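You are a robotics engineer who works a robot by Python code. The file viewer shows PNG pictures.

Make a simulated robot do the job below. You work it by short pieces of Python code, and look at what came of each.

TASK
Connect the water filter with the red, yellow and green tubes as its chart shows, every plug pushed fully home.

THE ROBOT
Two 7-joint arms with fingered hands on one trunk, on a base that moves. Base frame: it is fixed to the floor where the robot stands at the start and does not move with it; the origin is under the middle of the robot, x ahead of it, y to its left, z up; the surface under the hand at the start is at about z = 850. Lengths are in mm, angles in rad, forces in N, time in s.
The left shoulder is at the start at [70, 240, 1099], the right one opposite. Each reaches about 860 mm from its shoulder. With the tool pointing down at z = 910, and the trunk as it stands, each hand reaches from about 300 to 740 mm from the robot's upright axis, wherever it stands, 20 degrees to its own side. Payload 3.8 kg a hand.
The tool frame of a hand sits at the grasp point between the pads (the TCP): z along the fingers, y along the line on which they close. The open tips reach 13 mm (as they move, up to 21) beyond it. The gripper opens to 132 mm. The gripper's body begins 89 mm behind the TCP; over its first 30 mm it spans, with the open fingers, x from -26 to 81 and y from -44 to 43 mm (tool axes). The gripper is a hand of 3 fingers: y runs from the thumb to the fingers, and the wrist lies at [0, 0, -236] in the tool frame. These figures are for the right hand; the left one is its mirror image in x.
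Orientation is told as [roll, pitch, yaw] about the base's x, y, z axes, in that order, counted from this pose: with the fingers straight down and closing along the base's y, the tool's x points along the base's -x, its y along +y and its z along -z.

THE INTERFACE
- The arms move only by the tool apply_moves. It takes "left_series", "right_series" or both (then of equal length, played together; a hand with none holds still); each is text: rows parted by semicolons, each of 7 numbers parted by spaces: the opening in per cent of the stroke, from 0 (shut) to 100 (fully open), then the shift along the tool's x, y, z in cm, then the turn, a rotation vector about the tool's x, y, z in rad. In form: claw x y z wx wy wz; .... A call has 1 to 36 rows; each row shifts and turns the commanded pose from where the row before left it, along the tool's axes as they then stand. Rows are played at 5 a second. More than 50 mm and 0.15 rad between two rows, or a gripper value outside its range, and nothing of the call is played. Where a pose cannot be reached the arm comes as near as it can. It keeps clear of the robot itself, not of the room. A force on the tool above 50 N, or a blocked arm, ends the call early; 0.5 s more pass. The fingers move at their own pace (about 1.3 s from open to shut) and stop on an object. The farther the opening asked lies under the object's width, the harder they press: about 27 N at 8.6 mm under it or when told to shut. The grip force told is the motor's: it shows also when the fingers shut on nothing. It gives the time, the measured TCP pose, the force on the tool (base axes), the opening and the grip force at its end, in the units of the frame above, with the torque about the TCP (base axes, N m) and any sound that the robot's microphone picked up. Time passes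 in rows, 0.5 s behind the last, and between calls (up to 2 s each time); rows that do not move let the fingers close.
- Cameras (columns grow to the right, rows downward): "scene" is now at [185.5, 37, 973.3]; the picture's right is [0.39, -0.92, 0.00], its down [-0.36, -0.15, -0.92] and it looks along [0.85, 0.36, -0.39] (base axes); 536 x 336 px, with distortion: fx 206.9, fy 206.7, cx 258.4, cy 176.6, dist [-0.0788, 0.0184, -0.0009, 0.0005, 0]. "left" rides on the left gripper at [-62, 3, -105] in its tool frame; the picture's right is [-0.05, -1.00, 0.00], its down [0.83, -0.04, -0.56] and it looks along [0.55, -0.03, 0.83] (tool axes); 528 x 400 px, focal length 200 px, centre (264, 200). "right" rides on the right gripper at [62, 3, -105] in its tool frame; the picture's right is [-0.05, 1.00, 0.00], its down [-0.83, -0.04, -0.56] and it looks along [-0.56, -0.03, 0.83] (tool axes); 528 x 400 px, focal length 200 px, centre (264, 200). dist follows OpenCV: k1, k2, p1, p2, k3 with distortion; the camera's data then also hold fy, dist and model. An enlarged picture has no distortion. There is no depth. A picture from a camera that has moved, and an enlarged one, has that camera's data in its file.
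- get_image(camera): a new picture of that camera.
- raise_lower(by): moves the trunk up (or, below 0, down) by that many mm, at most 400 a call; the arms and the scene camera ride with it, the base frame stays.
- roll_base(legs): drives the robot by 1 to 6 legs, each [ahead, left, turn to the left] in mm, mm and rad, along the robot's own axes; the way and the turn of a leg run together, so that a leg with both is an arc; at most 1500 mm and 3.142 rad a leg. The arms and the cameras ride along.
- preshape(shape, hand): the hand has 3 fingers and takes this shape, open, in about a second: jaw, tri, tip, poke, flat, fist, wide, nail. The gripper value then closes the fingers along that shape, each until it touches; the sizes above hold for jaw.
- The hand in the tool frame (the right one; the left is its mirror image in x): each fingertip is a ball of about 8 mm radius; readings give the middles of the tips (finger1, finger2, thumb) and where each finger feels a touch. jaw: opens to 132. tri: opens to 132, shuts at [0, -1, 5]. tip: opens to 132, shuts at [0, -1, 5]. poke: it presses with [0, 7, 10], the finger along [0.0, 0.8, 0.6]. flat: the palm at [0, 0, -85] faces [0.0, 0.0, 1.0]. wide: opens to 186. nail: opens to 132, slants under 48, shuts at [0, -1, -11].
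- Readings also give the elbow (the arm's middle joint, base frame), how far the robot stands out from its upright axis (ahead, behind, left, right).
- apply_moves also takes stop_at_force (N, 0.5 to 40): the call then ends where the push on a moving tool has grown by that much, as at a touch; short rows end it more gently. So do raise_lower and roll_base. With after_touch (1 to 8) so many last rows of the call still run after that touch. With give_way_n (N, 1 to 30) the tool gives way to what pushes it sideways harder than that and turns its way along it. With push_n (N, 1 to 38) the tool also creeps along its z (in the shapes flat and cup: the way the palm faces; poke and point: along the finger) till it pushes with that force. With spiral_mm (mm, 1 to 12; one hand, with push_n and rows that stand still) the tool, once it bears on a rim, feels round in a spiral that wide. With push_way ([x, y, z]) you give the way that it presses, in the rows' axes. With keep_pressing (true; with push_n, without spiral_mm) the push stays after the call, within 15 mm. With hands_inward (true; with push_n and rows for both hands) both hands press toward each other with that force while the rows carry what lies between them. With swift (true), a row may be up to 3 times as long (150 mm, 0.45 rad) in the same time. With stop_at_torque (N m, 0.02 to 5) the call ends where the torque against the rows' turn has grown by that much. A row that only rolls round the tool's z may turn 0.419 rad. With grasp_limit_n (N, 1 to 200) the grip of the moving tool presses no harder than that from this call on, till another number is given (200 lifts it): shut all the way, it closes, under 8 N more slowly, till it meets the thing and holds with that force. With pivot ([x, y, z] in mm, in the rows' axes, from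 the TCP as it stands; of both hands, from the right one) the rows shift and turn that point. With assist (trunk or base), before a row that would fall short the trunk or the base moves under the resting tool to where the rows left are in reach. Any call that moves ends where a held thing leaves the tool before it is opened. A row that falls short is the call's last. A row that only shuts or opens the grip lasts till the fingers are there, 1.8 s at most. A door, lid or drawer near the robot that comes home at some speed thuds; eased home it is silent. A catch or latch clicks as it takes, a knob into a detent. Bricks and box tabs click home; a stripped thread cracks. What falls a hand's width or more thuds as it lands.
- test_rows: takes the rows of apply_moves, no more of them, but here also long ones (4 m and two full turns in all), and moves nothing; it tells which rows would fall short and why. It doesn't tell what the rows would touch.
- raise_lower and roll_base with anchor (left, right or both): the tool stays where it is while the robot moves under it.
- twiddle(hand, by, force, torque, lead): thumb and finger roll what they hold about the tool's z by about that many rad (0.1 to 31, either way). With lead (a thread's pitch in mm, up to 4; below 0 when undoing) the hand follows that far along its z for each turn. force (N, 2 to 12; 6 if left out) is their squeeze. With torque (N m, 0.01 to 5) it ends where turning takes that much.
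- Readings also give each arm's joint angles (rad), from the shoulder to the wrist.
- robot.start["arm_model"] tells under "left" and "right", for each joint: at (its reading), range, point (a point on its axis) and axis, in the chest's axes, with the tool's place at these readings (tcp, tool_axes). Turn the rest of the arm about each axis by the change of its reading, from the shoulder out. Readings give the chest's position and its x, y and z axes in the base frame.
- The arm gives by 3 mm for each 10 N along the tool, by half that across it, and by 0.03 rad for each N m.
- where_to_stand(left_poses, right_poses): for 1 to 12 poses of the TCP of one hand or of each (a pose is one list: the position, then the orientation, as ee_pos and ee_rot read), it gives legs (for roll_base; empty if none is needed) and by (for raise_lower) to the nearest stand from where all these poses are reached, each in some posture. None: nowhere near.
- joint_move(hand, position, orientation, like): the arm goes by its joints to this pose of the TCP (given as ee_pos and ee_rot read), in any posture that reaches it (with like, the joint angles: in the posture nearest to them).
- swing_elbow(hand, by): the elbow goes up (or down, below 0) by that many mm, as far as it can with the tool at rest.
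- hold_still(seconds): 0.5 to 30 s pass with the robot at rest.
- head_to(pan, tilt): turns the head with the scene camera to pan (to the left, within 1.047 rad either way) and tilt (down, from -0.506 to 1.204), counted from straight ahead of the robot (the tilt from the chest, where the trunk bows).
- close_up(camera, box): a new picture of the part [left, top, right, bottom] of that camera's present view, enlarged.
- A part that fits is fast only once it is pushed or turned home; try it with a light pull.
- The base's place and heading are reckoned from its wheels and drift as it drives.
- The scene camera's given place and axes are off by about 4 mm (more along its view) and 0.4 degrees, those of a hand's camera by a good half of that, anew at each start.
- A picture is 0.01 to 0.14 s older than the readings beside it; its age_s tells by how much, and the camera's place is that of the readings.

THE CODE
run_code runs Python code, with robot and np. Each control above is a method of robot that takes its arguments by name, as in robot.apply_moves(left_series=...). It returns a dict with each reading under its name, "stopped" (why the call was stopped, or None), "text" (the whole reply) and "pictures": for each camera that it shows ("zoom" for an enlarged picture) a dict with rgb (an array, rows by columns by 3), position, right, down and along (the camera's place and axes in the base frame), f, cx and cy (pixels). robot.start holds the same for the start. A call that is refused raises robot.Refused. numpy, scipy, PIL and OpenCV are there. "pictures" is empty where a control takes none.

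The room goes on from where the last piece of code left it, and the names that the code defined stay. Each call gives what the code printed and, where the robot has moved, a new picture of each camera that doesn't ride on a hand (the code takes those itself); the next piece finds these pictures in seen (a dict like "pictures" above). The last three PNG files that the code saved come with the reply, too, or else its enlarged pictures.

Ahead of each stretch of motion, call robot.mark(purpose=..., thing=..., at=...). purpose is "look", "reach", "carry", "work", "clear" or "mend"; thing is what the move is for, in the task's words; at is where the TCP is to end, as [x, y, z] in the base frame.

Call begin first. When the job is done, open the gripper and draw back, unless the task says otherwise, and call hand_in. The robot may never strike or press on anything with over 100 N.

Request:
begin()

```text
The code runs in /workdir/runs/start0.
t: 0.0
left_ee_pos: [228.1, 293.6, 1170.6]
left_ee_rot: [-0.001, -0.002, 0.002]
left_contact_force: [0.4, 0.1, -0.3]
left_torque: [-0.02, 0.02, -0.03]
left_width: 131.7
left_finger_force: 0.1
left_shape: jaw
left_fingertips: [[-12.5, 74.1, 5.4], [12.1, 73.9, 5.0], [0.2, -74.3, 3.8]]
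left_joint angles: [1.007, 2.142, 0.349, 2.138, -0.539, 1.944, -0.56]
left_elbow: [70.1, 512.6, 1275.9]
right_ee_pos: [370.7, 36.1, 988.8]
right_ee_rot: [0.001, -0.001, 0.0]
right_contact_force: [-0.5, -1.5, -0.7]
right_torque: [-0.04, 0.0, 0.0]
right_width: 132.0
right_finger_force: 0.0
right_shape: jaw
right_fingertips: [[11.3, 73.7, 4.9], [-12.1, 74.2, 4.8], [0.8, -74.5, 4.1]]
right_joint angles: [1.88, 0.485, -0.876, 1.883, 1.639, -1.972, 0.225]
right_elbow: [401.8, -236.3, 1106.1]
trunk travel left (down, up): [-404.0, 77.0]
robot x, y, heading: [1.5, 0.7, 0.001]
stands out: [459.0, 280.0, 588.0, 314.0]
chest position: [32.1, 0.3, 1105.0]
chest axes: [[0.9187, 0.0, -0.3949], [0.0, 1.0, 0.0], [0.3949, 0.0, 0.9187]]
head pan, tilt: [0.405, 0.401]
at 0 s; pictures: scene
```

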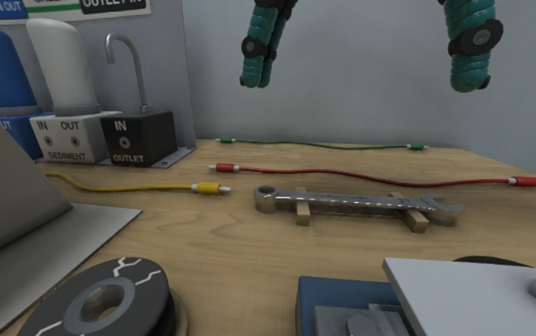

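```python
import json
from PIL import Image
print({k:(v if k not in ('pictures',) else None) for k,v in robot.start.items() if k!='text'})
for c in ['left','right','scene']:
    r=robot.get_image(camera=c)
    p=r['pictures'][c]
    print(c,{k:v for k,v in p.items() if k!='rgb'})
    Image.fromarray(p['rgb']).resize((p['rgb'].shape[1]*2,p['rgb'].shape[0]*2),Image.LANCZOS).save(f'{c}.png')
```

```text
{'stopped': None, 't': 0.0, 'left_ee_pos': [228.1, 293.6, 1170.6], 'left_ee_rot': [-0.001, -0.002, 0.002], 'left_contact_force': [0.4, 0.1, -0.3], 'left_torque': [-0.02, 0.02, -0.03], 'left_width': 131.7, 'left_finger_force': 0.1, 'left_shape': 'jaw', 'left_fingertips': [[-12.5, 74.1, 5.4], [12.1, 73.9, 5.0], [0.2, -74.3, 3.8]], 'left_joint angles': [1.007, 2.142, 0.349, 2.138, -0.539, 1.944, -0.56], 'left_elbow': [70.1, 512.6, 1275.9], 'right_ee_pos': [370.7, 36.1, 988.8], 'right_ee_rot': [0.001, -0.001, 0.0], 'right_contact_force': [-0.5, -1.5, -0.7], 'right_torque': [-0.04, 0.0, 0.0], 'right_width': 132.0, 'right_finger_force': 0.0, 'right_shape': 'jaw', 'right_fingertips': [[11.3, 73.7, 4.9], [-12.1, 74.2, 4.8], [0.8, -74.5, 4.1]], 'right_joint angles': [1.88, 0.485, -0.876, 1.883, 1.639, -1.972, 0.225], 'right_elbow': [401.8, -236.3, 1106.1], 'trunk travel left (down, up)': [-404.0, 77.0], 'robot x, y, heading': [1.5, 0.7, 0.001], 'stands out': [459.0, 280.0, 588.0, 314.0], 'chest position': [32.1, 0.3, 1105.0], 'chest axes': [[0.9187, 0.0, -0.3949], [0.0, 1.0, 0.0], [0.3949, 0.0, 0.9187]], 'head pan, tilt': [0.405, 0.401], 'pictures': None, 'arm_model': {'left': {'at': [1.00775, 2.14134, 0.34837, 2.1382, -0.53931, 1.94465, -0.55955], 'range': [[-1.15192, 2.96706], [-0.40143, 2.56563], [-2.56563, 2.56563], [0.03491, 2.51327], [-2.86234, 2.86234], [-2.00713, 2.00713], [-3.00197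, 3.00197]], 'point': [[20.0, 173.9, 0.0], [37.3, 240.1, 9.1], [15.4, 325.1, 49.8], [-29.0, 512.2, 171.5], [-1.6, 453.2, 247.0], [61.1, 293.8, 354.8], [82.9, 293.8, 304.3]], 'axis': [[0.0, -0.9553, -0.2955], [0.5337, -0.2499, 0.8079], [0.226, -0.8784, -0.4211], [0.9482, 0.2975, -0.1117], [-0.3099, 0.7875, -0.5328], [0.7774, 0.5325, 0.3349], [-0.3965, 0.0014, 0.918]], 'slides': [False, False, False, False, False, False, False], 'tcp': [154.8, 293.5, 137.8], 'tool_axes': [[-0.918, -0.002, -0.3965], [-0.0013, 1.0, -0.002], [0.3965, -0.0014, -0.918]]}, 'right': {'at': [1.87937, 0.4852, -0.87668, 1.88338, 1.63886, -1.97187, 0.22602], 'range': [[-1.15192, 2.96706], [-0.40143, 2.56563], [-2.56563, 2.56563], [0.03491, 2.51327], [-2.86234, 2.86234], [-2.00713, 2.00713], [-3.00197, 3.00197]], 'point': [[20.0, -173.9, 0.0], [39.4, -235.1, 25.4], [130.0, -243.5, 58.2], [339.6, -236.3, 146.7], [332.6, -145.0, 186.2], [262.9, 36.6, 242.1], [284.8, 36.6, 191.6]], 'axis': [[0.0, -0.9553, 0.2955], [0.3036, -0.2816, -0.9102], [0.9365, -0.0877, 0.3395], [-0.3456, -0.3948, 0.8513], [-0.3444, 0.8973, 0.2763], [0.8944, 0.2241, 0.3871], [0.3972, 0.0, -0.9177]], 'slides': [False, False, False, False, False, False, False], 'tcp': [356.8, 36.6, 25.2], 'tool_axes': [[-0.9177, 0.0, -0.3972], [0.0, 1.0, -0.0001], [0.3972, 0.0, -0.9177]]}}}
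left {'position': array([ 288.7,  296.3, 1275.2]), 'right': array([ 5.450e-02, -9.985e-01,  9.000e-04]), 'down': array([-0.8307, -0.0448,  0.555 ]), 'along': array([-0.5542, -0.031 , -0.8318]), 'f': 200.5, 'cx': 264.0, 'cy': 200.0, 'age_s': 0.05}
right {'position': array([ 308.2,   40.2, 1092.9]), 'right': array([5.140e-02, 9.987e-01, 1.000e-04]), 'down': array([ 0.8299, -0.0428,  0.5563]), 'along': array([ 0.5555, -0.0285, -0.831 ]), 'f': 200.5, 'cx': 264.0, 'cy': 200.0, 'age_s': 0.022}
scene {'position': array([185.5,  37. , 973.3]), 'right': array([ 0.3945, -0.9189,  0.    ]), 'down': array([-0.3586, -0.1539, -0.9207]), 'along': array([ 0.8461,  0.3632, -0.3902]), 'f': 206.9, 'cx': 258.4, 'cy': 176.6, 'fy': 206.7, 'dist': array([-0.0788,  0.0184, -0.0009,  0.0005,  0.    ]), 'model': 'radial', 'age_s': 0.05}
at 0 s; pictures: left.png, right.png, scene.png
```

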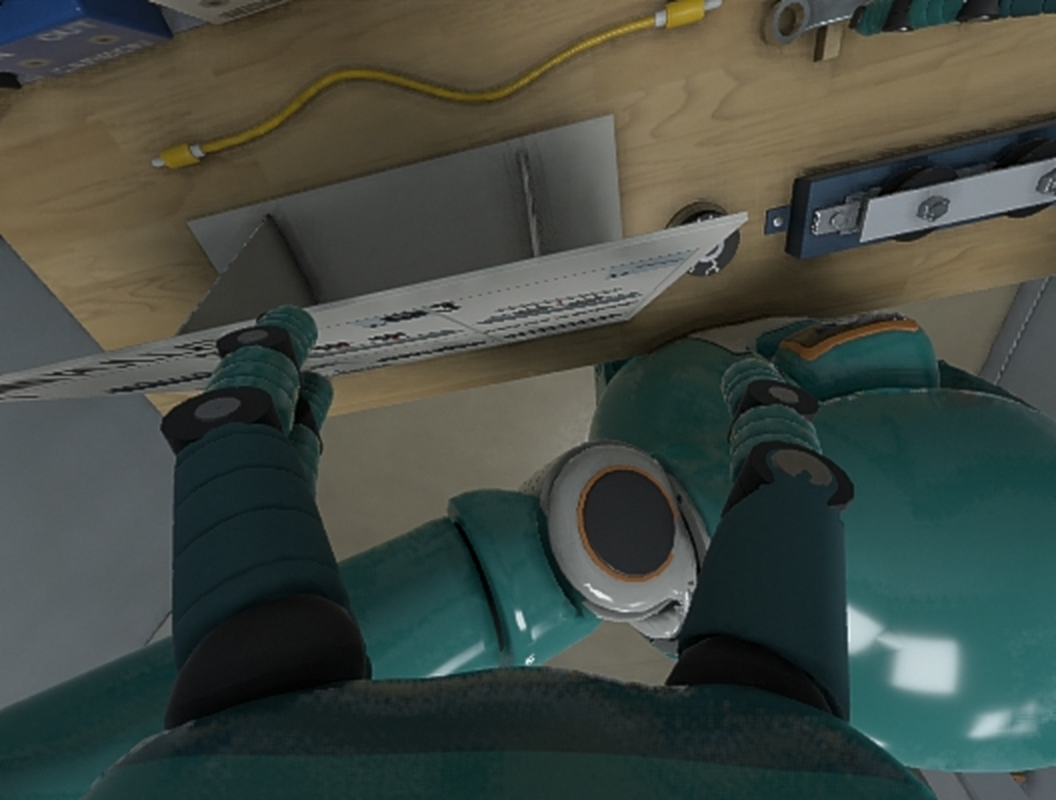

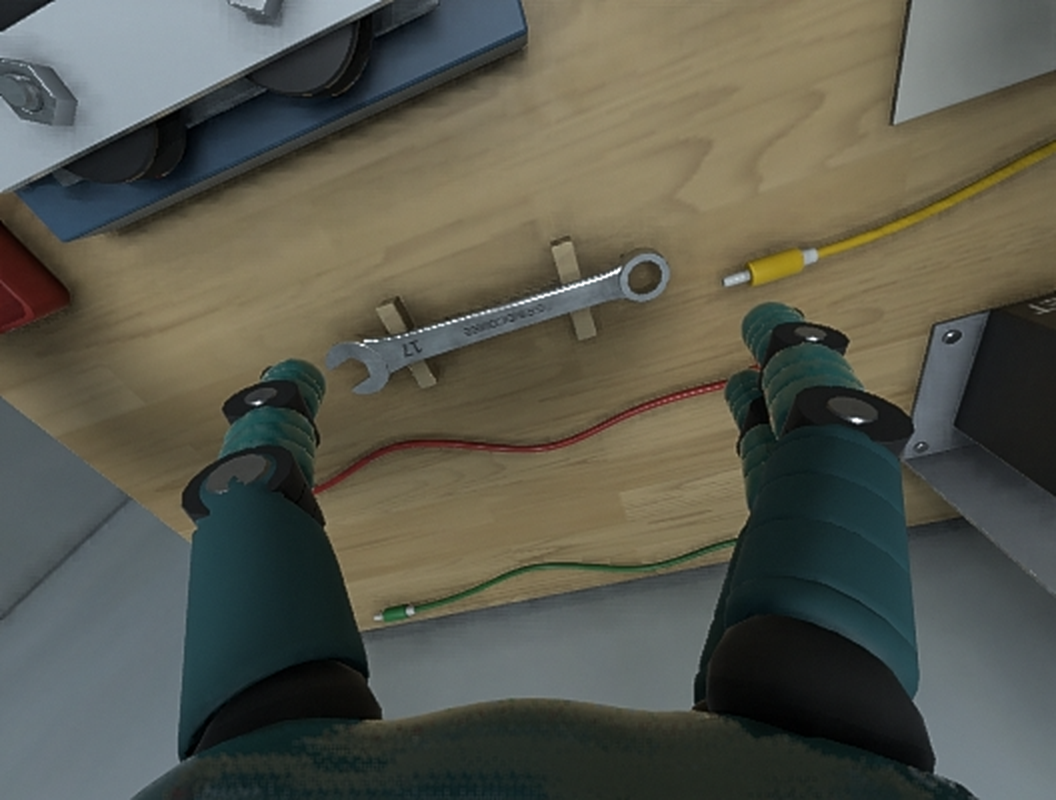

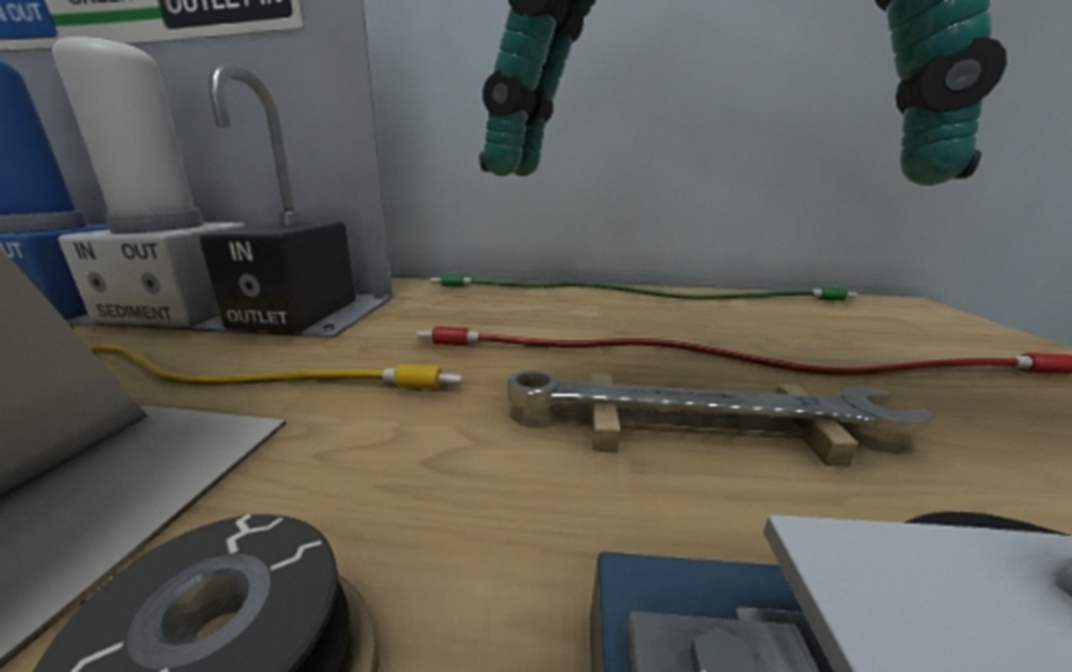

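```python
robot.mark(purpose="look", thing="water filter and its chart", at=[370.7,36.1,988.8])
r=robot.head_to(pan=0.85, tilt=0.0)
print(r['text'])
```

```text
t: 1.3
left_ee_pos: [228.2, 293.6, 1170.6]
left_ee_rot: [-0.001, -0.002, 0.002]
left_contact_force: [0.2, -0.1, -0.5]
left_torque: [0.0, 0.0, -0.02]
left_width: 131.7
left_finger_force: 0.0
left_shape: jaw
left_fingertips: [[-12.5, 74.1, 5.4], [12.1, 73.9, 5.0], [0.2, -74.3, 3.8]]
left_joint angles: [1.007, 2.142, 0.349, 2.138, -0.539, 1.944, -0.56]
left_elbow: [70.1, 512.6, 1275.9]
right_ee_pos: [370.7, 36.1, 988.8]
right_ee_rot: [0.001, -0.001, 0.0]
right_contact_force: [0.1, 0.1, -0.1]
right_torque: [0.01, 0.0, 0.05]
right_width: 132.0
right_finger_force: 0.1
right_shape: jaw
right_fingertips: [[11.3, 73.7, 4.9], [-12.1, 74.2, 4.8], [0.8, -74.5, 4.1]]
right_joint angles: [1.88, 0.485, -0.876, 1.883, 1.639, -1.972, 0.227]
right_elbow: [401.8, -236.3, 1106.1]
trunk travel left (down, up): [-404.0, 77.0]
robot x, y, heading: [1.5, 0.7, 0.001]
stands out: [459.0, 280.0, 588.0, 314.0]
chest position: [32.1, 0.3, 1105.0]
chest axes: [[0.9187, 0.0, -0.3949], [0.0, 1.0, 0.0], [0.3949, 0.0, 0.9187]]
head pan, tilt: [0.801, 0.002]
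cut short: leg 1
at 1 s; pictures: scene
```

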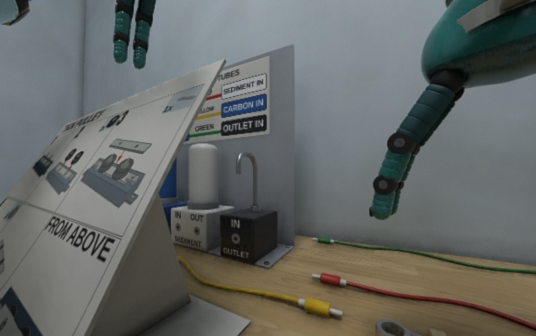

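```python
p=seen['scene']; print({k:v for k,v in p.items() if k!='rgb'})
print(r['stopped'])
S1=p
z=robot.close_up(camera='scene',box=[150,40,310,280])
z2=robot.close_up(camera='scene',box=[160,190,400,336])
z3=robot.close_up(camera='left',box=[0,0,264,200])
```

```text
{'position': array([ 162.9,   65.6, 1010.8]), 'right': array([ 0.7185, -0.6956,  0.    ]), 'down': array([-9.e-04, -9.e-04, -1.e+00]), 'along': array([ 0.6956,  0.7185, -0.0013]), 'f': 206.9, 'cx': 258.4, 'cy': 176.6, 'fy': 206.7, 'dist': array([-0.0788,  0.0184, -0.0009,  0.0005,  0.    ]), 'model': 'radial', 'age_s': 0.05}
None
at 1 s; pictures: 007_zoom.png, 008_zoom.png, 009_zoom.png
```

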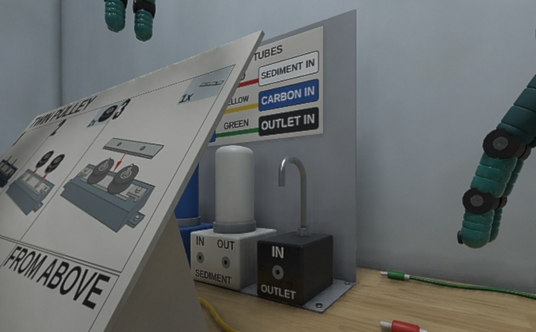

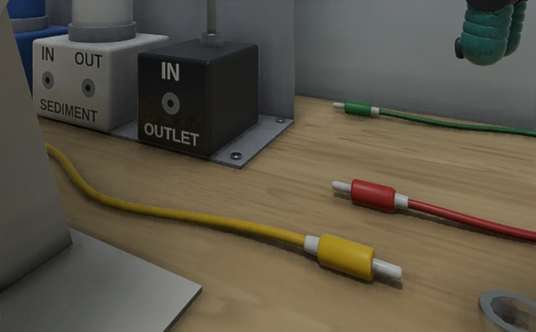

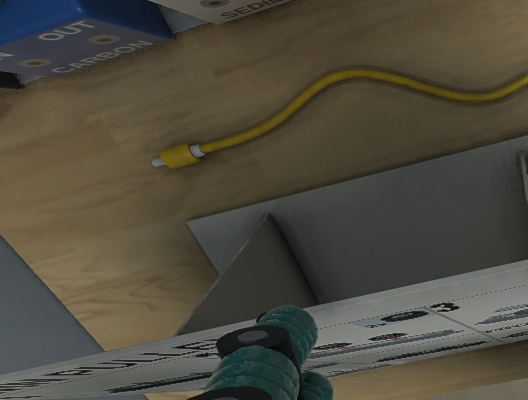

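```python
import cv2
from scipy.spatial.transform import Rotation as Rot
np.set_printoptions(precision=1,suppress=True,linewidth=160)
def ray(p,u,v):
    if 'dist' in p and p.get('dist') is not None and np.any(p['dist']):
        K=np.array([[p['f'],0,p['cx']],[0,p.get('fy',p['f']),p['cy']],[0,0,1]])
        x,y=cv2.undistortPointsIter(np.array([[[u,v]]],float),K,np.array(p['dist'],float),None,None,(3,50,1e-9))[0,0]
    else:
        x=(u-p['cx'])/p['f'];y=(v-p['cy'])/p.get('fy',p['f'])
    d=np.array(p['along'])+x*np.array(p['right'])+y*np.array(p['down'])
    return np.array(p['position'],float),d/np.linalg.norm(d)
def onz(p,u,v,z=850):
    o,d=ray(p,u,v);return o+d*(z-o[2])/d[2]
def tri(obs):
    A=np.zeros((3,3));b=np.zeros(3);R=[]
    for p,u,v in obs:
        o,d=ray(p,u,v);M=np.eye(3)-np.outer(d,d);A+=M;b+=M@o;R.append((o,M))
    X=np.linalg.solve(A,b)
    return X,np.array([np.linalg.norm(M@(X-o)) for o,M in R])
def proj(p,X):
    X=np.atleast_2d(np.array(X,float))-p['position']
    x=X@p['right']/(X@p['along']);y=X@p['down']/(X@p['along'])
    if 'dist' in p and p.get('dist') is not None:
        k1,k2,p1,p2,k3=p['dist'];r2=x*x+y*y;f=1+k1*r2+k2*r2**2+k3*r2**3
        x,y=x*f+2*p1*x*y+p2*(r2+2*x*x),y*f+p1*(r2+2*y*y)+2*p2*x*y
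    return np.stack([p['cx']+p['f']*x,p['cy']+p.get('fy',p['f'])*y],1).squeeze()
S0=robot.start['pictures']['scene']
L0=robot.get_image(camera='left')['pictures']['left']
R0=robot.get_image(camera='right')['pictures']['right']
Z1=z['pictures']['zoom'];Z2=z2['pictures']['zoom'];Z3=z3['pictures']['zoom']
print({k:v for k,v in Z1.items() if k!='rgb'})
print('yellow R plug body',tri([(L0,342,6.5),(R0,388,133.5),(S0,208,188.5),(S1,317,307)]))
print('yellow R tip',tri([(L0,361,1.5),(R0,362,141),(S0,231,190),(S1,342,315)]))
print('sign base corner FR',tri([(L0,306,57.5),(R0,446,62),(S0,142.5,210.5),(S1,251,319.5)]))
for n,(u,v) in dict(signbaseFL=(94,111),signbaseFR=(306,57.5),tableL1=(0,119),tableL2=(80,208),tablefront1=(165,208),tablefront2=(510,140),yLtip=(76,81),yLback=(101,75)).items():
    print(n,onz(L0,u,v,850 if n[0]!='y' else 857))
for n,(u,v) in dict(tableR1=(0,200),tableR2=(90,270),tableB1=(185,315),tableB2=(480,260),filterbaseFR=(466,162),filterbaseBR=(451,229),gRtip=(187,309),gRback=(207,304)).items():
    print(n,onz(R0,u,v,850 if n[0]!='g' else 857))
print('sign top right',tri([(L0,374,107),(S1,226,59.5)]))
print('panel top right', ray(S1,294.5,44.5))
print('outlet port',tri([(S0,124.5,142.5),(S1,235.5,239)]))
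```

```text
{'position': array([ 162.9,   65.6, 1010.8]), 'right': array([ 0.7, -0.7,  0. ]), 'down': array([-0., -0., -1.]), 'along': array([ 0.7,  0.7, -0. ]), 'f': 272.7, 'cx': 307.9, 'cy': 189.4, 'age_s': 0.05}
yellow R plug body (array([373.9, 182.7, 858.9]), array([3.5, 7.1, 3.3, 2.2]))
yellow R tip (array([381.5, 155.2, 858.5]), array([3.8, 7.1, 2.4, 2.9]))
sign base corner FR (array([308.7, 224.8, 853.1]), array([3.6, 7.1, 2.2, 2.8]))
signbaseFL [197.4 625.6 850. ]
signbaseFR [305.3 224.1 850. ]
tableL1 [171.9 820.  850. ]
tableL2 [-45.7 759.9 850. ]
tablefront1 [-33.7 537.9 850. ]
tablefront2 [ 187.  -233.7  850. ]
yLtip [248.3 631.7 857. ]
yLback [260.1 583.3 857. ]
tableR1 [ 450.7 -352.4  850. ]
tableR2 [ 613.5 -306.8  850. ]
tableB1 [ 787.8 -171.6  850. ]
tableB2 [622.3 418.4 850. ]
filterbaseFR [424.9 295.9 850. ]
filterbaseBR [542.3 330.4 850. ]
gRtip [ 748.5 -154.   857. ]
gRback [ 730.5 -105.2  857. ]
sign top right (array([ 267.9,  214.9, 1115.4]), array([0.6, 0.6]))
panel top right (array([ 162.9,   65.6, 1010.8]), array([0.7, 0.5, 0.5]))
outlet port (array([392.1, 361.3, 897.6]), array([0.8, 0.8]))
at 1 s; pictures: none, as the robot has not moved
```

```python
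np.set_printoptions(precision=3,suppress=True,linewidth=160)
def zoom(cam,u,v,k=6):
    W,H=(536,336) if cam=='scene' else (528,400)
    w,h=W/k,H/k
    l=min(max(u-w/2,0),W-w);t=min(max(v-h/2,0),H-h)
    return robot.close_up(camera=cam,box=[l,t,l+w,t+h])['pictures']['zoom']
def save(p,name,s=2):
    im=p['rgb'] if isinstance(p,dict) else p
    Image.fromarray(im).resize((int(im.shape[1]*s),int(im.shape[0]*s)),Image.LANCZOS).save(name+'.png')
Zy=zoom('right',388,133);save(Zy,'a')
Zys=zoom('scene',322,306);save(Zys,'b')
Zp=zoom('scene',215,235,4);save(Zp,'c')
for q in (Zy,Zys,Zp):print({k:v for k,v in q.items() if k!='rgb'})
```

```text
{'position': array([ 308.2,   40.2, 1092.9]), 'right': array([0.051, 0.999, 0.   ]), 'down': array([ 0.83 , -0.043,  0.556]), 'along': array([ 0.555, -0.028, -0.831]), 'f': 1202.8, 'cx': -480.0, 'cy': 602.0, 'age_s': 0.022}
{'position': array([ 162.9,   65.6, 1010.8]), 'right': array([ 0.719, -0.696,  0.   ]), 'down': array([-0.001, -0.001, -1.   ]), 'along': array([ 0.696,  0.719, -0.001]), 'f': 1069.5, 'cx': -79.5, 'cy': -535.7, 'age_s': 0.05}
{'position': array([ 162.9,   65.6, 1010.8]), 'right': array([ 0.719, -0.696,  0.   ]), 'down': array([-0.001, -0.001, -1.   ]), 'along': array([ 0.696,  0.719, -0.001]), 'f': 776.6, 'cx': 438.8, 'cy': -61.8, 'age_s': 0.05}
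at 1 s; pictures: a.png, b.png, c.png
```

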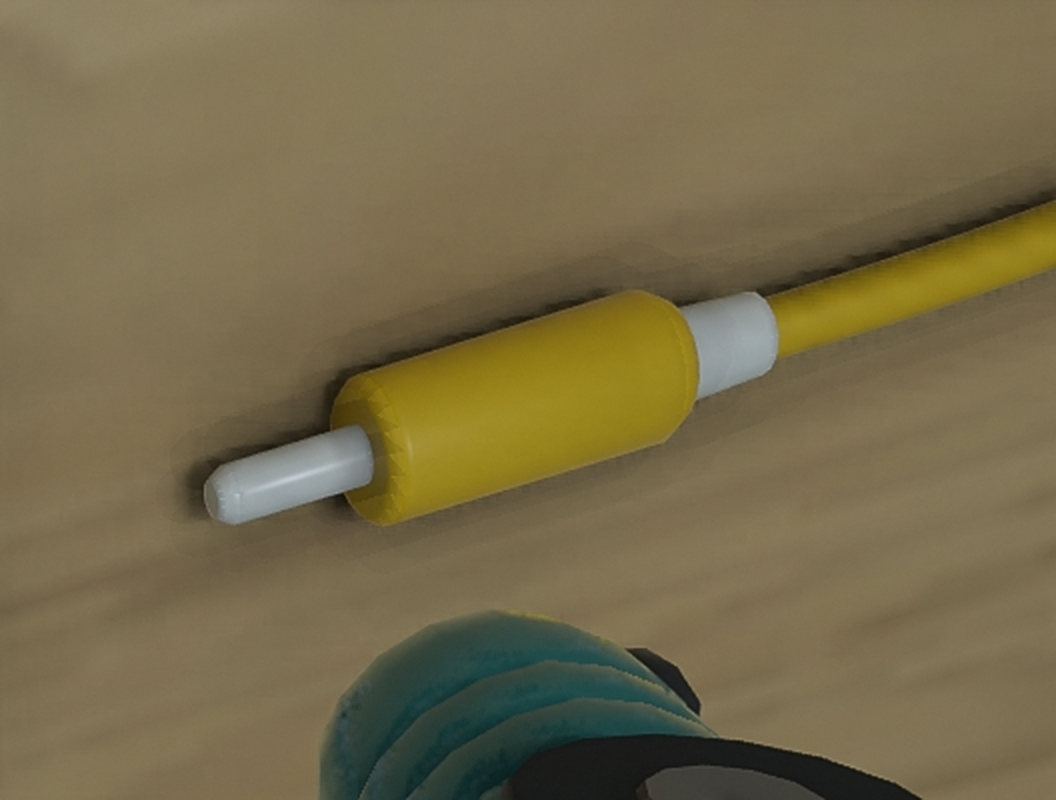

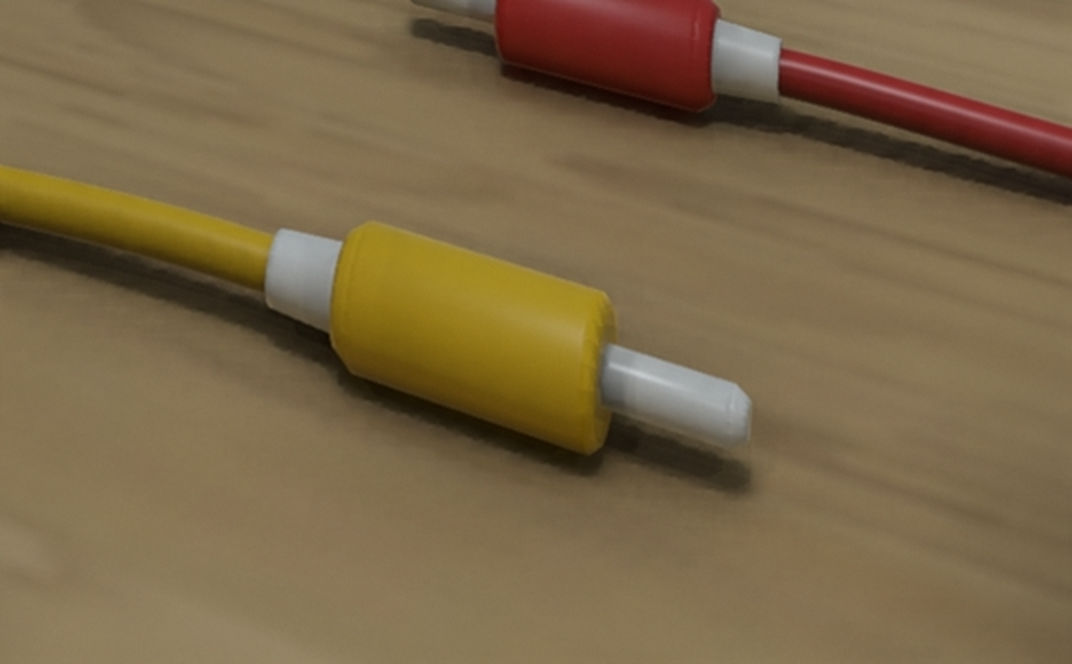

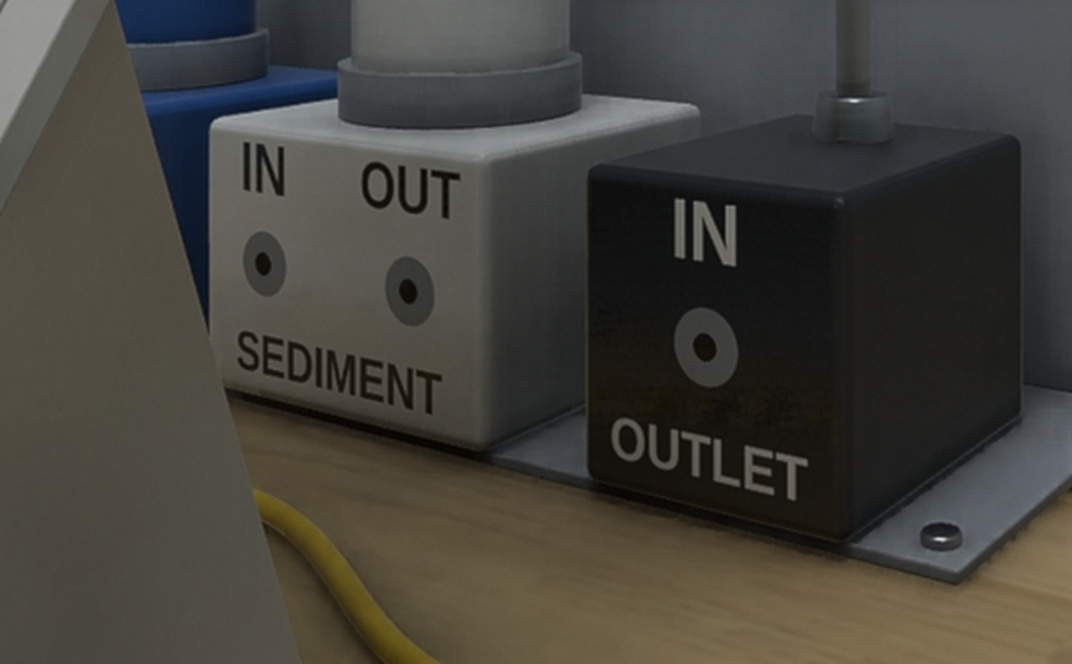

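```python
TH=np.radians(16.0)
def mkT(th):
    global EA,EB,EZ,TT
    EA=np.array([np.cos(th),np.sin(th),0]);EB=np.array([-np.sin(th),np.cos(th),0]);EZ=np.array([0,0,1.])
    TT=np.stack([EA,EB,EZ])
mkT(TH)
ab=lambda X:TT@np.array(X,float)
xy=lambda a,b,z:TT.T@np.array([a,b,z],float)
h=lambda p,u,v:(p,(u+.5)/2-.5,(v+.5)/2-.5)
tipy=tri([h(Zy,217,496),h(Zys,745,421)]);print('tip',tipy,ab(tipy[0]))
fr=tri([h(Zy,360,453),h(Zys,606,375)]);print('front',fr,ab(fr[0]))
cb=tri([h(Zy,765,330),h(Zys,275,265)]);print('collar back',cb,ab(cb[0]))
for n,(u,v) in dict(tip=(217,496),front=(360,453),bodyback=(660,366),collar=(765,330),e1=(500,331),e2=(540,478)).items():
    print(n,onz(*h(Zy,u,v),857.5))
for n,(u,v) in dict(tip=(745,421),front=(606,375),bodyback=(350,295),collar=(275,265)).items():
    print(n,onz(*h(Zys,u,v),857.5))
for n,(u,v) in dict(baseFR=(955,582),outFR=(843,541),outFL=(590,478),sedFR=(490,452),sedFL=(225,390),outBR=(1022,415)).items():
    X=onz(*h(Zp,u,v),853);print(n,X,ab(X))
```

```text
tip (array([390.125, 158.916, 850.715]), array([3.327, 3.327])) [418.816  45.226 850.715]
front (array([386.461, 172.535, 850.572]), array([3.432, 3.432])) [419.047  59.328 850.572]
collar back (array([376.153, 208.807, 850.818]), array([3.265, 3.265])) [419.137  97.037 850.818]
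tip [387.754 152.033 857.5  ]
front [384.207 165.015 857.5  ]
bodyback [377.295 191.528 857.5  ]
collar [374.42  200.387 857.5  ]
e1 [373.223 175.347 857.5  ]
e2 [387.586 183.241 857.5  ]
tip [381.946 158.631 857.5  ]
front [378.338 171.821 857.5  ]
bodyback [370.336 197.983 857.5  ]
collar [368.817 206.927 857.5  ]
baseFR [416.191 302.561 853.   ] [483.465 176.122 853.   ]
outFR [412.726 335.611 853.   ] [489.245 208.847 853.   ]
outFL [391.276 409.875 853.   ] [489.096 286.147 853.   ]
sedFR [381.926 444.411 853.   ] [489.627 321.922 853.   ]
sedFL [349.977 546.49  853.   ] [487.053 428.853 853.   ]
outBR [508.614 362.255 853.   ] [588.762 208.029 853.   ]
at 1 s; pictures: none, as the robot has not moved
```

```python
from scipy.optimize import least_squares
AM=robot.start['arm_model']
CH_R=np.array(robot.start['chest axes']).T
def fk(side,q,chest):
    m=AM[side];R=np.eye(3);t=np.zeros(3);P=[]
    for i in range(7):
        p=np.array(m['point'][i]);a=np.array(m['axis'][i]);a=a/np.linalg.norm(a)
        P.append(R@p+t)
        Ri=Rot.from_rotvec(a*(q[i]-m['at'][i])).as_matrix()
        t=R@(p-Ri@p)+t;R=R@Ri
    P.append(R@np.array(m['tcp'])+t)
    Rt=CH_R@R@np.array(m['tool_axes']).T
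    return np.array([CH_R@p+chest for p in P]),Rt
R_DOWN=np.diag([-1.,1,-1])
def rpy2R(r):return Rot.from_euler('xyz',r).as_matrix()@R_DOWN
def R2rpy(R):return Rot.from_matrix(R@R_DOWN.T).as_euler('xyz')
ch0=np.array(robot.start['chest position'])
for s in ('left','right'):
    P,Rt=fk(s,robot.start[s+'_joint angles'],ch0);print(P,Rt)
def toolR(head,pitch=0,lean=0):
    # head: heading of tool x in table frame (deg; 0 = into the table, 90 = left); pitch>0: fingers point forward along tool x; lean about tool x
    x=np.cos(np.radians(head))*EA+np.sin(np.radians(head))*EB;z=-EZ;y=np.cross(z,x)
    R=np.stack([x,y,z],1)
    return R@Rot.from_rotvec([np.radians(lean),0,0]).as_matrix()@Rot.from_rotvec([0,np.radians(pitch),0]).as_matrix()
def ik(side,X,R,q0,chest,w=0.5,elb=None):
    lo,hi=np.array(AM[side]['range']).T
    def f(q):
        P,Rt=fk(side,q,chest)
        e=[P[-1]-X,300*Rot.from_matrix(Rt@R.T).as_rotvec(),w*(q-q0)]
        if elb is not None:e.append([0.05*(P[3][2]-elb)])
        return np.concatenate(e)
    s=least_squares(f,np.clip(q0,lo+1e-3,hi-1e-3),bounds=(lo,hi))
    return s.x,np.linalg.norm(f(s.x)[:6])
def dsign(X):
    # distance to the card (a slab from (a=160,z=850) to (318,1118), b 128..550) and its rear stand
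    a,b,z=ab(X);A=np.array([160,850.]);B=np.array([320,1118.]);t=np.clip((np.array([a,z])-A)@(B-A)/((B-A)@(B-A)),0,1)
    d=np.linalg.norm(np.array([a,z])-(A+t*(B-A)));db=max(128-b,b-552,0)
    return np.hypot(d,db)
def clear(P):
    seg=lambda A,B:min(dsign(A+t*(B-A)) for t in np.linspace(0,1,20))
    return np.array([seg(P[1],P[3]),seg(P[3],P[5]),seg(P[5],P[7])])
q0=np.array(robot.start['left_joint angles'])
for dz in (0,77):
  ch=ch0+[0,0,dz];print('dz',dz)
  for name,(a,b,z_,hd) in dict(redL=(510,105,862,90),greenL=(660,130,862,90),yelR=(415,75,862,-90),yelL=(410,520,862,90),outlet=(465,247,897,0),sedin=(465,400,897,0),carbin=(465,540,897,0),feed=(465,630,897,0)).items():
    q=q0.copy()
    X=xy(a,b,z_)
    for t in np.linspace(0,1,8)[1:]:
        hh=164+(hd-164)*t
        q,e=ik('left',np.array([228,294,1170+dz])*(1-t)+t*X,toolR(hh),q,ch)
    P,_=fk('left',q,ch)
    print(name,q.round(2),round(e,1),'elb',ab(P[3]).round(),'clr',clear(P).round())
```

```text
[[  50.474  174.2   1097.102]
 [  69.949  240.404 1098.622]
 [  65.88   325.373 1144.717]
 [  73.101  512.391 1274.177]
 [ 128.106  453.382 1332.694]
 [ 228.329  293.981 1406.899]
 [ 228.424  293.969 1351.895]
 [ 228.757  293.629 1170.539]] [[-1.    -0.002  0.002]
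 [-0.002  1.    -0.002]
 [-0.002 -0.002 -1.   ]]
[[  50.474 -173.6   1097.102]
 [  78.328 -234.796 1112.788]
 [ 174.521 -243.161 1107.195]
 [ 402.028 -235.886 1105.872]
 [ 411.18  -144.616 1144.999]
 [ 369.191   36.925 1223.997]
 [ 369.387   36.958 1168.955]
 [ 369.887   37.067  987.65 ]] [[-1.    -0.001  0.003]
 [-0.001  1.     0.001]
 [-0.003  0.001 -1.   ]]
dz 0
redL [-0.68  2.57  0.88  1.85 -1.14  1.   -2.01] 0.0 elb [ 376.  326. 1250.] clr [ 90. 129. 192.]
greenL [-1.15  2.57  1.41  1.3  -1.28  1.25 -2.38] 32.1 elb [ 400.  335. 1172.] clr [ 39.  96. 309.]
yelR [-0.2   2.57  0.16  2.51 -2.86  0.1  -3.  ] 203.8 elb [ 322.  342. 1314.] clr [135.  28.  61.]
yelL [ 2.32  2.48 -2.1   1.87 -1.57  1.45 -3.  ] 3.9 elb [ 114.  525. 1133.] clr [158.   2.  92.]
outlet [ 1.    1.34 -0.3   2.44 -1.55  2.01 -3.  ] 108.6 elb [ 358.  440. 1051.] clr [ 2. 59. 75.]
sedin [ 2.52  1.78 -2.57  2.48 -2.04  1.28 -3.  ] 182.1 elb [ 305.  464. 1213.] clr [91. 28. 88.]
carbin [-0.23  2.57 -0.86  1.53 -2.86 -0.86 -2.53] 15.7 elb [ 315.  368. 1304.] clr [135. 116. 145.]
feed [-0.37  2.42 -0.86  1.22 -2.86 -1.01 -2.59] 0.0 elb [ 318.  406. 1266.] clr [118. 109. 165.]
dz 77
redL [-1.1   2.57  1.18  1.79 -1.42  1.01 -1.91] 0.0 elb [ 399.  335. 1253.] clr [116. 143. 192.]
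greenL [-1.15  2.57  1.21  1.38 -1.24  1.   -2.36] 52.7 elb [ 400.  338. 1243.] clr [110. 149. 291.]
yelR [-0.42  2.57  0.26  2.51 -2.86  0.27 -3.  ] 207.0 elb [ 351.  337. 1360.] clr [175.  24.  29.]
yelL [ 2.26  2.37 -2.35  1.82 -1.56  1.14 -3.  ] 1.5 elb [ 138.  526. 1222.] clr [196.  20.  92.]
outlet [ 2.44  1.5  -2.57  2.38 -1.95  0.9  -3.  ] 73.3 elb [ 364.  404. 1314.] clr [156.  83.  89.]
sedin [-0.26  2.57 -0.57  1.94 -2.86 -0.39 -2.4 ] 41.9 elb [ 324.  361. 1377.] clr [186. 110. 123.]
carbin [-0.42  2.51 -0.67  1.57 -2.86 -0.67 -2.5 ] 0.0 elb [ 335.  378. 1349.] clr [176. 132. 145.]
feed [-0.64  2.33 -0.58  1.19 -2.86 -0.88 -2.58] 0.0 elb [ 327.  425. 1302.] clr [159. 122. 165.]
at 1 s; pictures: none, as the robot has not moved
```

```python
# fast FK
def _rod(a,th):
    K=np.array([[0,-a[2],a[1]],[a[2],0,-a[0]],[-a[1],a[0],0]]);return np.eye(3)+np.sin(th)*K+(1-np.cos(th))*K@K
_M={s:dict(p=np.array(AM[s]['point'],float),a=np.array([np.array(a)/np.linalg.norm(a) for a in AM[s]['axis']]),at=np.array(AM[s]['at']),tcp=np.array(AM[s]['tcp']),ta=np.array(AM[s]['tool_axes']).T,rg=np.array(AM[s]['range'])) for s in AM}
def fkj(side,q,chest,CR=None):
    CR=CH_R if CR is None else CR
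    m=_M[side];R=CR.copy();t=np.array(chest,float);P=np.zeros((8,3));A=np.zeros((7,3))
    for i in range(7):
        p=m['p'][i];P[i]=R@p+t;A[i]=R@m['a'][i]
        Ri=_rod(m['a'][i],q[i]-m['at'][i]);t=R@(p-Ri@p)+t;R=R@Ri
    P[7]=R@m['tcp']+t
    J=np.vstack([np.cross(A,P[7]-P[:7]).T,300*A.T])
    return P,R@m['ta'],J
def ikf(side,X,R,q,chest,it=60,lim=True,CR=None):
    lo,hi=_M[side]['rg'].T;q=np.array(q,float)
    for k in range(it):
        P,Rt,J=fkj(side,q,chest,CR)
        E=R@Rt.T;w=cv2.Rodrigues(E)[0].ravel()
        e=np.concatenate([X-P[7],300*w]);n=np.linalg.norm(e)
        if n<0.1:break
        if n>150:e=e*150/n
        dq=J.T@np.linalg.solve(J@J.T+100*np.eye(6),e)
        if lim:
            bad=((q+dq>hi)|(q+dq<lo))
            if bad.any():
                J2=J.copy();J2[:,bad]=0;dq=J2.T@np.linalg.solve(J2@J2.T+100*np.eye(6),e)
            q=np.clip(q+dq,lo,hi)
        else:q=q+dq
    return q,n,P
rng=np.random.default_rng(0)
def sols(side,X,R,chest,n=120,CR=None):
    lo,hi=_M[side]['rg'].T;out=[]
    for k in range(n):
        q,e,P=ikf(side,X,R,rng.uniform(lo,hi),chest,40,CR=CR)
        if e<0.5:out.append((q,P,np.minimum(q-lo,hi-q).min(),clear(P)))
    return out
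import time
t0=time.time()
T=dict(redL=(510,105,862,90),greenL=(660,130,862,90),yelR=(415,75,862,-90),yelL=(410,520,862,90),outlet=(465,247,897,0),sedin=(465,400,897,0),carbin=(465,540,897,0),feed=(465,630,897,0))
for side in ('left','right'):
  ch=ch0+[0,0,77]
  for name,(a,b,z_,hd) in T.items():
    S=sols(side,xy(a,b,z_),toolR(hd if side=='left' else hd+180),ch,80)
    print(side,name,len(S))
    G={}
    for s in S:
        key=(s[0][5]>0,abs(s[0][2])>1.57,s[0][6]>0)
        sc=min(s[2]/0.3,s[3][:2].min()/100)
        if key not in G or sc>G[key][0]:G[key]=(sc,s)
    for k,(sc,s) in G.items():
        if sc>0.3:print('   ',s[0].round(2),round(s[2],2),ab(s[1][3]).round(),s[3].round())
print(time.time()-t0)
```

```text
left redL 49
    [ 2.16  1.22 -2.13  1.96  1.68 -0.91  1.33] 0.43 [ 426.  328. 1280.] [125. 164. 192.]
    [ 1.67  1.29 -1.48  1.97 -1.64  1.24 -1.8 ] 0.55 [ 418.  372. 1196.] [ 74. 125. 192.]
    [ 2.24  1.18 -2.25  1.96 -1.42  0.83 -1.82] 0.32 [ 427.  314. 1295.] [133. 167. 192.]
    [ 2.38 -0.3   2.47  1.95  1.6   1.1   2.31] 0.1 [ 309.  -70. 1234.] [151. 148. 193.]
left greenL 39
    [ 1.67 -0.11  1.41  1.28  2.04  1.72  2.69] 0.29 [ 382.   26. 1068.] [ 41. 129. 341.]
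    [ 1.74 -0.12  1.54  1.28 -1.2  -1.65 -0.48] 0.29 [ 383.   17. 1087.] [ 49. 132. 341.]
    [ 1.75  1.11 -1.56  1.28 -1.43  1.25 -2.33] 0.67 [ 444.  316. 1189.] [ 71. 143. 341.]
    [ 2.04  1.05 -2.1   1.27 -1.09  1.01 -2.41] 0.47 [ 449.  283. 1246.] [104. 182. 341.]
    [ 2.13  1.   -2.26  1.27  2.19 -0.93  0.67] 0.3 [ 450.  267. 1261.] [113. 194. 341.]
    [ 2.17  0.06  2.37  1.27 -1.83 -1.14 -0.51] 0.2 [ 407.   21. 1214.] [ 97. 168. 341.]
    [ 1.64  1.1  -1.36  1.28  1.6  -1.34  0.82] 0.67 [ 441.  322. 1166.] [ 56. 131. 341.]
left yelR 19
    [ 1.49  1.22 -1.28  2.26  1.35 -1.4  -1.46] 0.25 [ 418.  369. 1155.] [ 47.  96. 110.]
    [ 1.83  1.24 -1.69  2.27  1.4  -1.17 -1.41] 0.25 [ 429.  349. 1218.] [ 89.  98. 110.]
    [ 1.86  1.24 -1.73  2.27 -1.74  1.15  1.73] 0.25 [ 430.  346. 1224.] [ 93.  98. 110.]
left yelL 55
    [ 0.13  2.28 -0.92  1.83  2.64 -0.48 -0.39] 0.22 [ 267.  446. 1350.] [190.  68.  92.]
    [ 2.5   1.18  2.41  1.8  -2.22 -0.55 -1.59] 0.15 [ 390.  348. 1342.] [162.  88.  92.]
    [ 0.11  2.29 -0.91  1.83 -0.48  0.48  2.74] 0.26 [ 268.  445. 1350.] [190.  69.  92.]
    [2.7  1.33 2.42 1.79 0.46 0.42 1.9 ] 0.15 [ 350.  387. 1360.] [179.  83.  92.]
    [ 1.56  2.21 -1.94  1.84  1.87 -0.83  0.08] 0.36 [ 182.  509. 1292.] [189.  43.  92.]
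left outlet 58
    [-0.6   2.15  0.63  2.09 -1.41  0.97  2.6 ] 0.41 [ 311.  444. 1297.] [161. 116. 145.]
    [ 2.1   1.77 -2.05  2.2   1.57 -1.08 -0.49] 0.31 [ 314.  464. 1273.] [144. 110. 145.]
    [-0.39  2.25  0.36  2.1   1.82 -0.85 -0.58] 0.32 [ 316.  423. 1324.] [171. 124. 145.]
    [ 2.26 -0.09  2.24  2.2   1.64  1.24  0.23] 0.31 [ 372.  -20. 1232.] [121. 118. 145.]
left sedin 55
    [ 0.37  2.2  -0.65  1.98  2.03 -0.77 -1.17] 0.37 [ 256.  461. 1339.] [188. 113. 145.]
    [ 0.71  2.12 -0.91  2.   -1.24  0.88  2.04] 0.45 [ 243.  481. 1317.] [184. 104. 145.]
    [ 1.76  2.08 -1.83  2.01 -1.44  1.06  2.09] 0.49 [ 224.  505. 1276.] [178.  87. 145.]
    [ 1.75  2.08 -1.82  2.01  1.7  -1.05 -1.05] 0.49 [ 224.  505. 1277.] [178.  87. 145.]
    [ 2.18  0.43  2.2   2.    1.52  1.15 -0.05] 0.37 [ 449.  127. 1254.] [110. 146. 145.]
left carbin 57
    [ 0.4   2.18 -0.94  1.61 -0.73  0.78  1.34] 0.38 [ 251.  469. 1330.] [187. 110. 145.]
    [2.23 0.95 2.28 1.61 1.17 0.97 0.  ] 0.28 [ 437.  287. 1291.] [130. 145. 145.]
    [ 1.3   2.12 -1.62  1.63  2.06 -0.95 -1.63] 0.45 [ 217.  500. 1296.] [186.  93. 145.]
    [ 0.34  2.19 -0.91  1.61  2.44 -0.76 -1.82] 0.37 [ 254.  466. 1332.] [187. 111. 145.]
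    [ 2.15  0.89  2.23  1.61  1.27  1.07 -0.04] 0.33 [ 446.  275. 1270.] [118. 146. 145.]
left feed 51
    [ 1.11  2.03 -1.59  1.27  2.35 -0.98 -2.02] 0.52 [ 241.  499. 1281.] [172.  95. 165.]
    [ 1.5   2.04 -1.91  1.26 -0.9   1.02  1.16] 0.53 [ 234.  503. 1274.] [172.  91. 165.]
    [-0.29  2.17 -0.61  1.22 -0.19  0.86  0.83] 0.39 [ 288.  460. 1304.] [170. 113. 165.]
    [ 0.5   2.05 -1.1   1.26  2.51 -0.94 -2.09] 0.35 [ 253.  489. 1290.] [172. 100. 165.]
    [ 1.69  0.96  2.06  1.25  1.6   1.47 -0.  ] 0.5 [ 436.  334. 1165.] [ 55. 125. 165.]
right redL 30
    [ 2.1  -0.27 -1.75  0.45  1.97 -1.32 -2.31] 0.13 [ 293.  -91. 1161.] [225. 145. 192.]
    [ 2.06 -0.27 -1.59  0.45 -1.35  1.36  0.84] 0.13 [ 294.  -94. 1154.] [227. 146. 192.]
    [ 2.04 -0.27 -1.54  0.45  1.73 -1.38 -2.3 ] 0.13 [ 294.  -95. 1151.] [227. 146. 192.]
    [ 1.98 -0.28 -1.32  0.45 -1.67  1.44  0.85] 0.13 [ 293.  -96. 1141.] [227. 146. 192.]
right greenL 0
right yelR 34
    [ 2.2   0.07 -1.77  1.33  1.85 -1.11  1.35] 0.48 [ 327. -182. 1223.] [328. 111. 111.]
    [ 1.71  0.03 -1.19  1.32 -1.95  1.66 -1.82] 0.35 [ 314. -206. 1084.] [334. 111. 111.]
    [ 1.7   0.02 -1.17  1.32  1.18 -1.67  1.31] 0.34 [ 313. -206. 1081.] [334. 111. 111.]
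    [ 2.13  0.09 -1.69  1.33 -1.39  1.19 -1.78] 0.49 [ 330. -191. 1205.] [331. 111. 111.]
right yelL 0
right outlet 0
right sedin 0
right carbin 0
right feed 0
29.140640020370483
at 1 s; pictures: none, as the robot has not moved
```

```python
def brief(r,side='left'):
    print('t',r['t'],'stop',r['stopped'],'| pos',ab(r[side+'_ee_pos']).round(1),'rot',r[side+'_ee_rot'],'F',ab(r[side+'_contact_force']).round(1),'T',r[side+'_torque'],'w',r[side+'_width'],'g',r[side+'_finger_force'])
    print('   q',r[side+'_joint angles'],'elb',ab(r[side+'_elbow']).round(),'chest',r['chest position'],'tips',r[side+'_fingertips'])
    known=('t:','left_','right_','trunk travel','robot x','stands out','chest ','head pan')
    ex=[l for l in r['text'].split('\n') if not l.startswith(known) or 'touch' in l]
    if ex:print('   ',ex)
robot.mark(purpose="look", thing="chart of the water filter", at=[228.2,293.6,1247])
r=robot.raise_lower(by=75);brief(r)
r=robot.head_to(pan=0.75,tilt=-0.33);brief(r);print(r['head pan, tilt'])
```

```text
t 2.8 stop None | pos [ 302.9  219.8 1242.9] rot [0.0, 0.005, 0.0] F [-0.3  0.1  0.8] T [0.0, 0.01, -0.03] w 131.7 g 0.1
   q [0.429, 2.285, 0.412, 2.04, -0.597, 1.765, -0.815] elb [ 141.  458. 1400.] chest [-13.0, 0.5, 1181.6] tips [[-12.5, 74.1, 5.4], [12.1, 73.9, 5.0], [0.2, -74.3, 3.8]]
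t 3.8 stop None | pos [ 300.8  219.5 1246.1] rot [0.0, 0.0, 0.001] F [-0.1 -0.9 -1.1] T [0.01, -0.03, 0.0] w 131.7 g 0.1
   q [0.435, 2.281, 0.412, 2.042, -0.597, 1.766, -0.812] elb [ 144.  458. 1400.] chest [-14.0, -0.1, 1181.7] tips [[-12.5, 74.1, 5.4], [12.1, 73.9, 5.0], [0.2, -74.3, 3.8]]
    ['cut short: leg 1']
[0.75, 0.002]
at 4 s; pictures: scene
```

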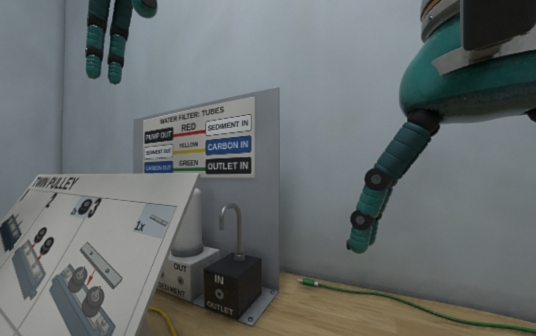

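```python
S2=seen['scene'];print({k:v for k,v in S2.items() if k!='rgb'}, r['chest axes'], r['trunk travel left (down, up)'], r['right_ee_pos'], r['right_elbow'])
Zc=zoom('scene',205,140,3);save(Zc,'a')
L1=robot.get_image(camera='left')['pictures']['left'];save(L1,'b')
R1=robot.get_image(camera='right')['pictures']['right'];save(R1,'c')
```

```text
{'position': array([ 175. ,   62.2, 1112.7]), 'right': array([ 0.682, -0.731, -0.   ]), 'down': array([-0.001, -0.001, -1.   ]), 'along': array([ 0.731,  0.682, -0.001]), 'f': 206.9, 'cx': 258.4, 'cy': 176.6, 'fy': 206.7, 'dist': array([-0.079,  0.018, -0.001,  0.001,  0.   ]), 'model': 'radial', 'age_s': 0.02} [[0.9907, 0.0, -0.1359], [0.0, 1.0, 0.0], [0.1359, 0.0, 0.9907]] [-479.0, 2.0] [369.1, 36.2, 1061.8] [351.9, -243.9, 1195.3]
at 4 s; pictures: a.png, b.png, c.png
```

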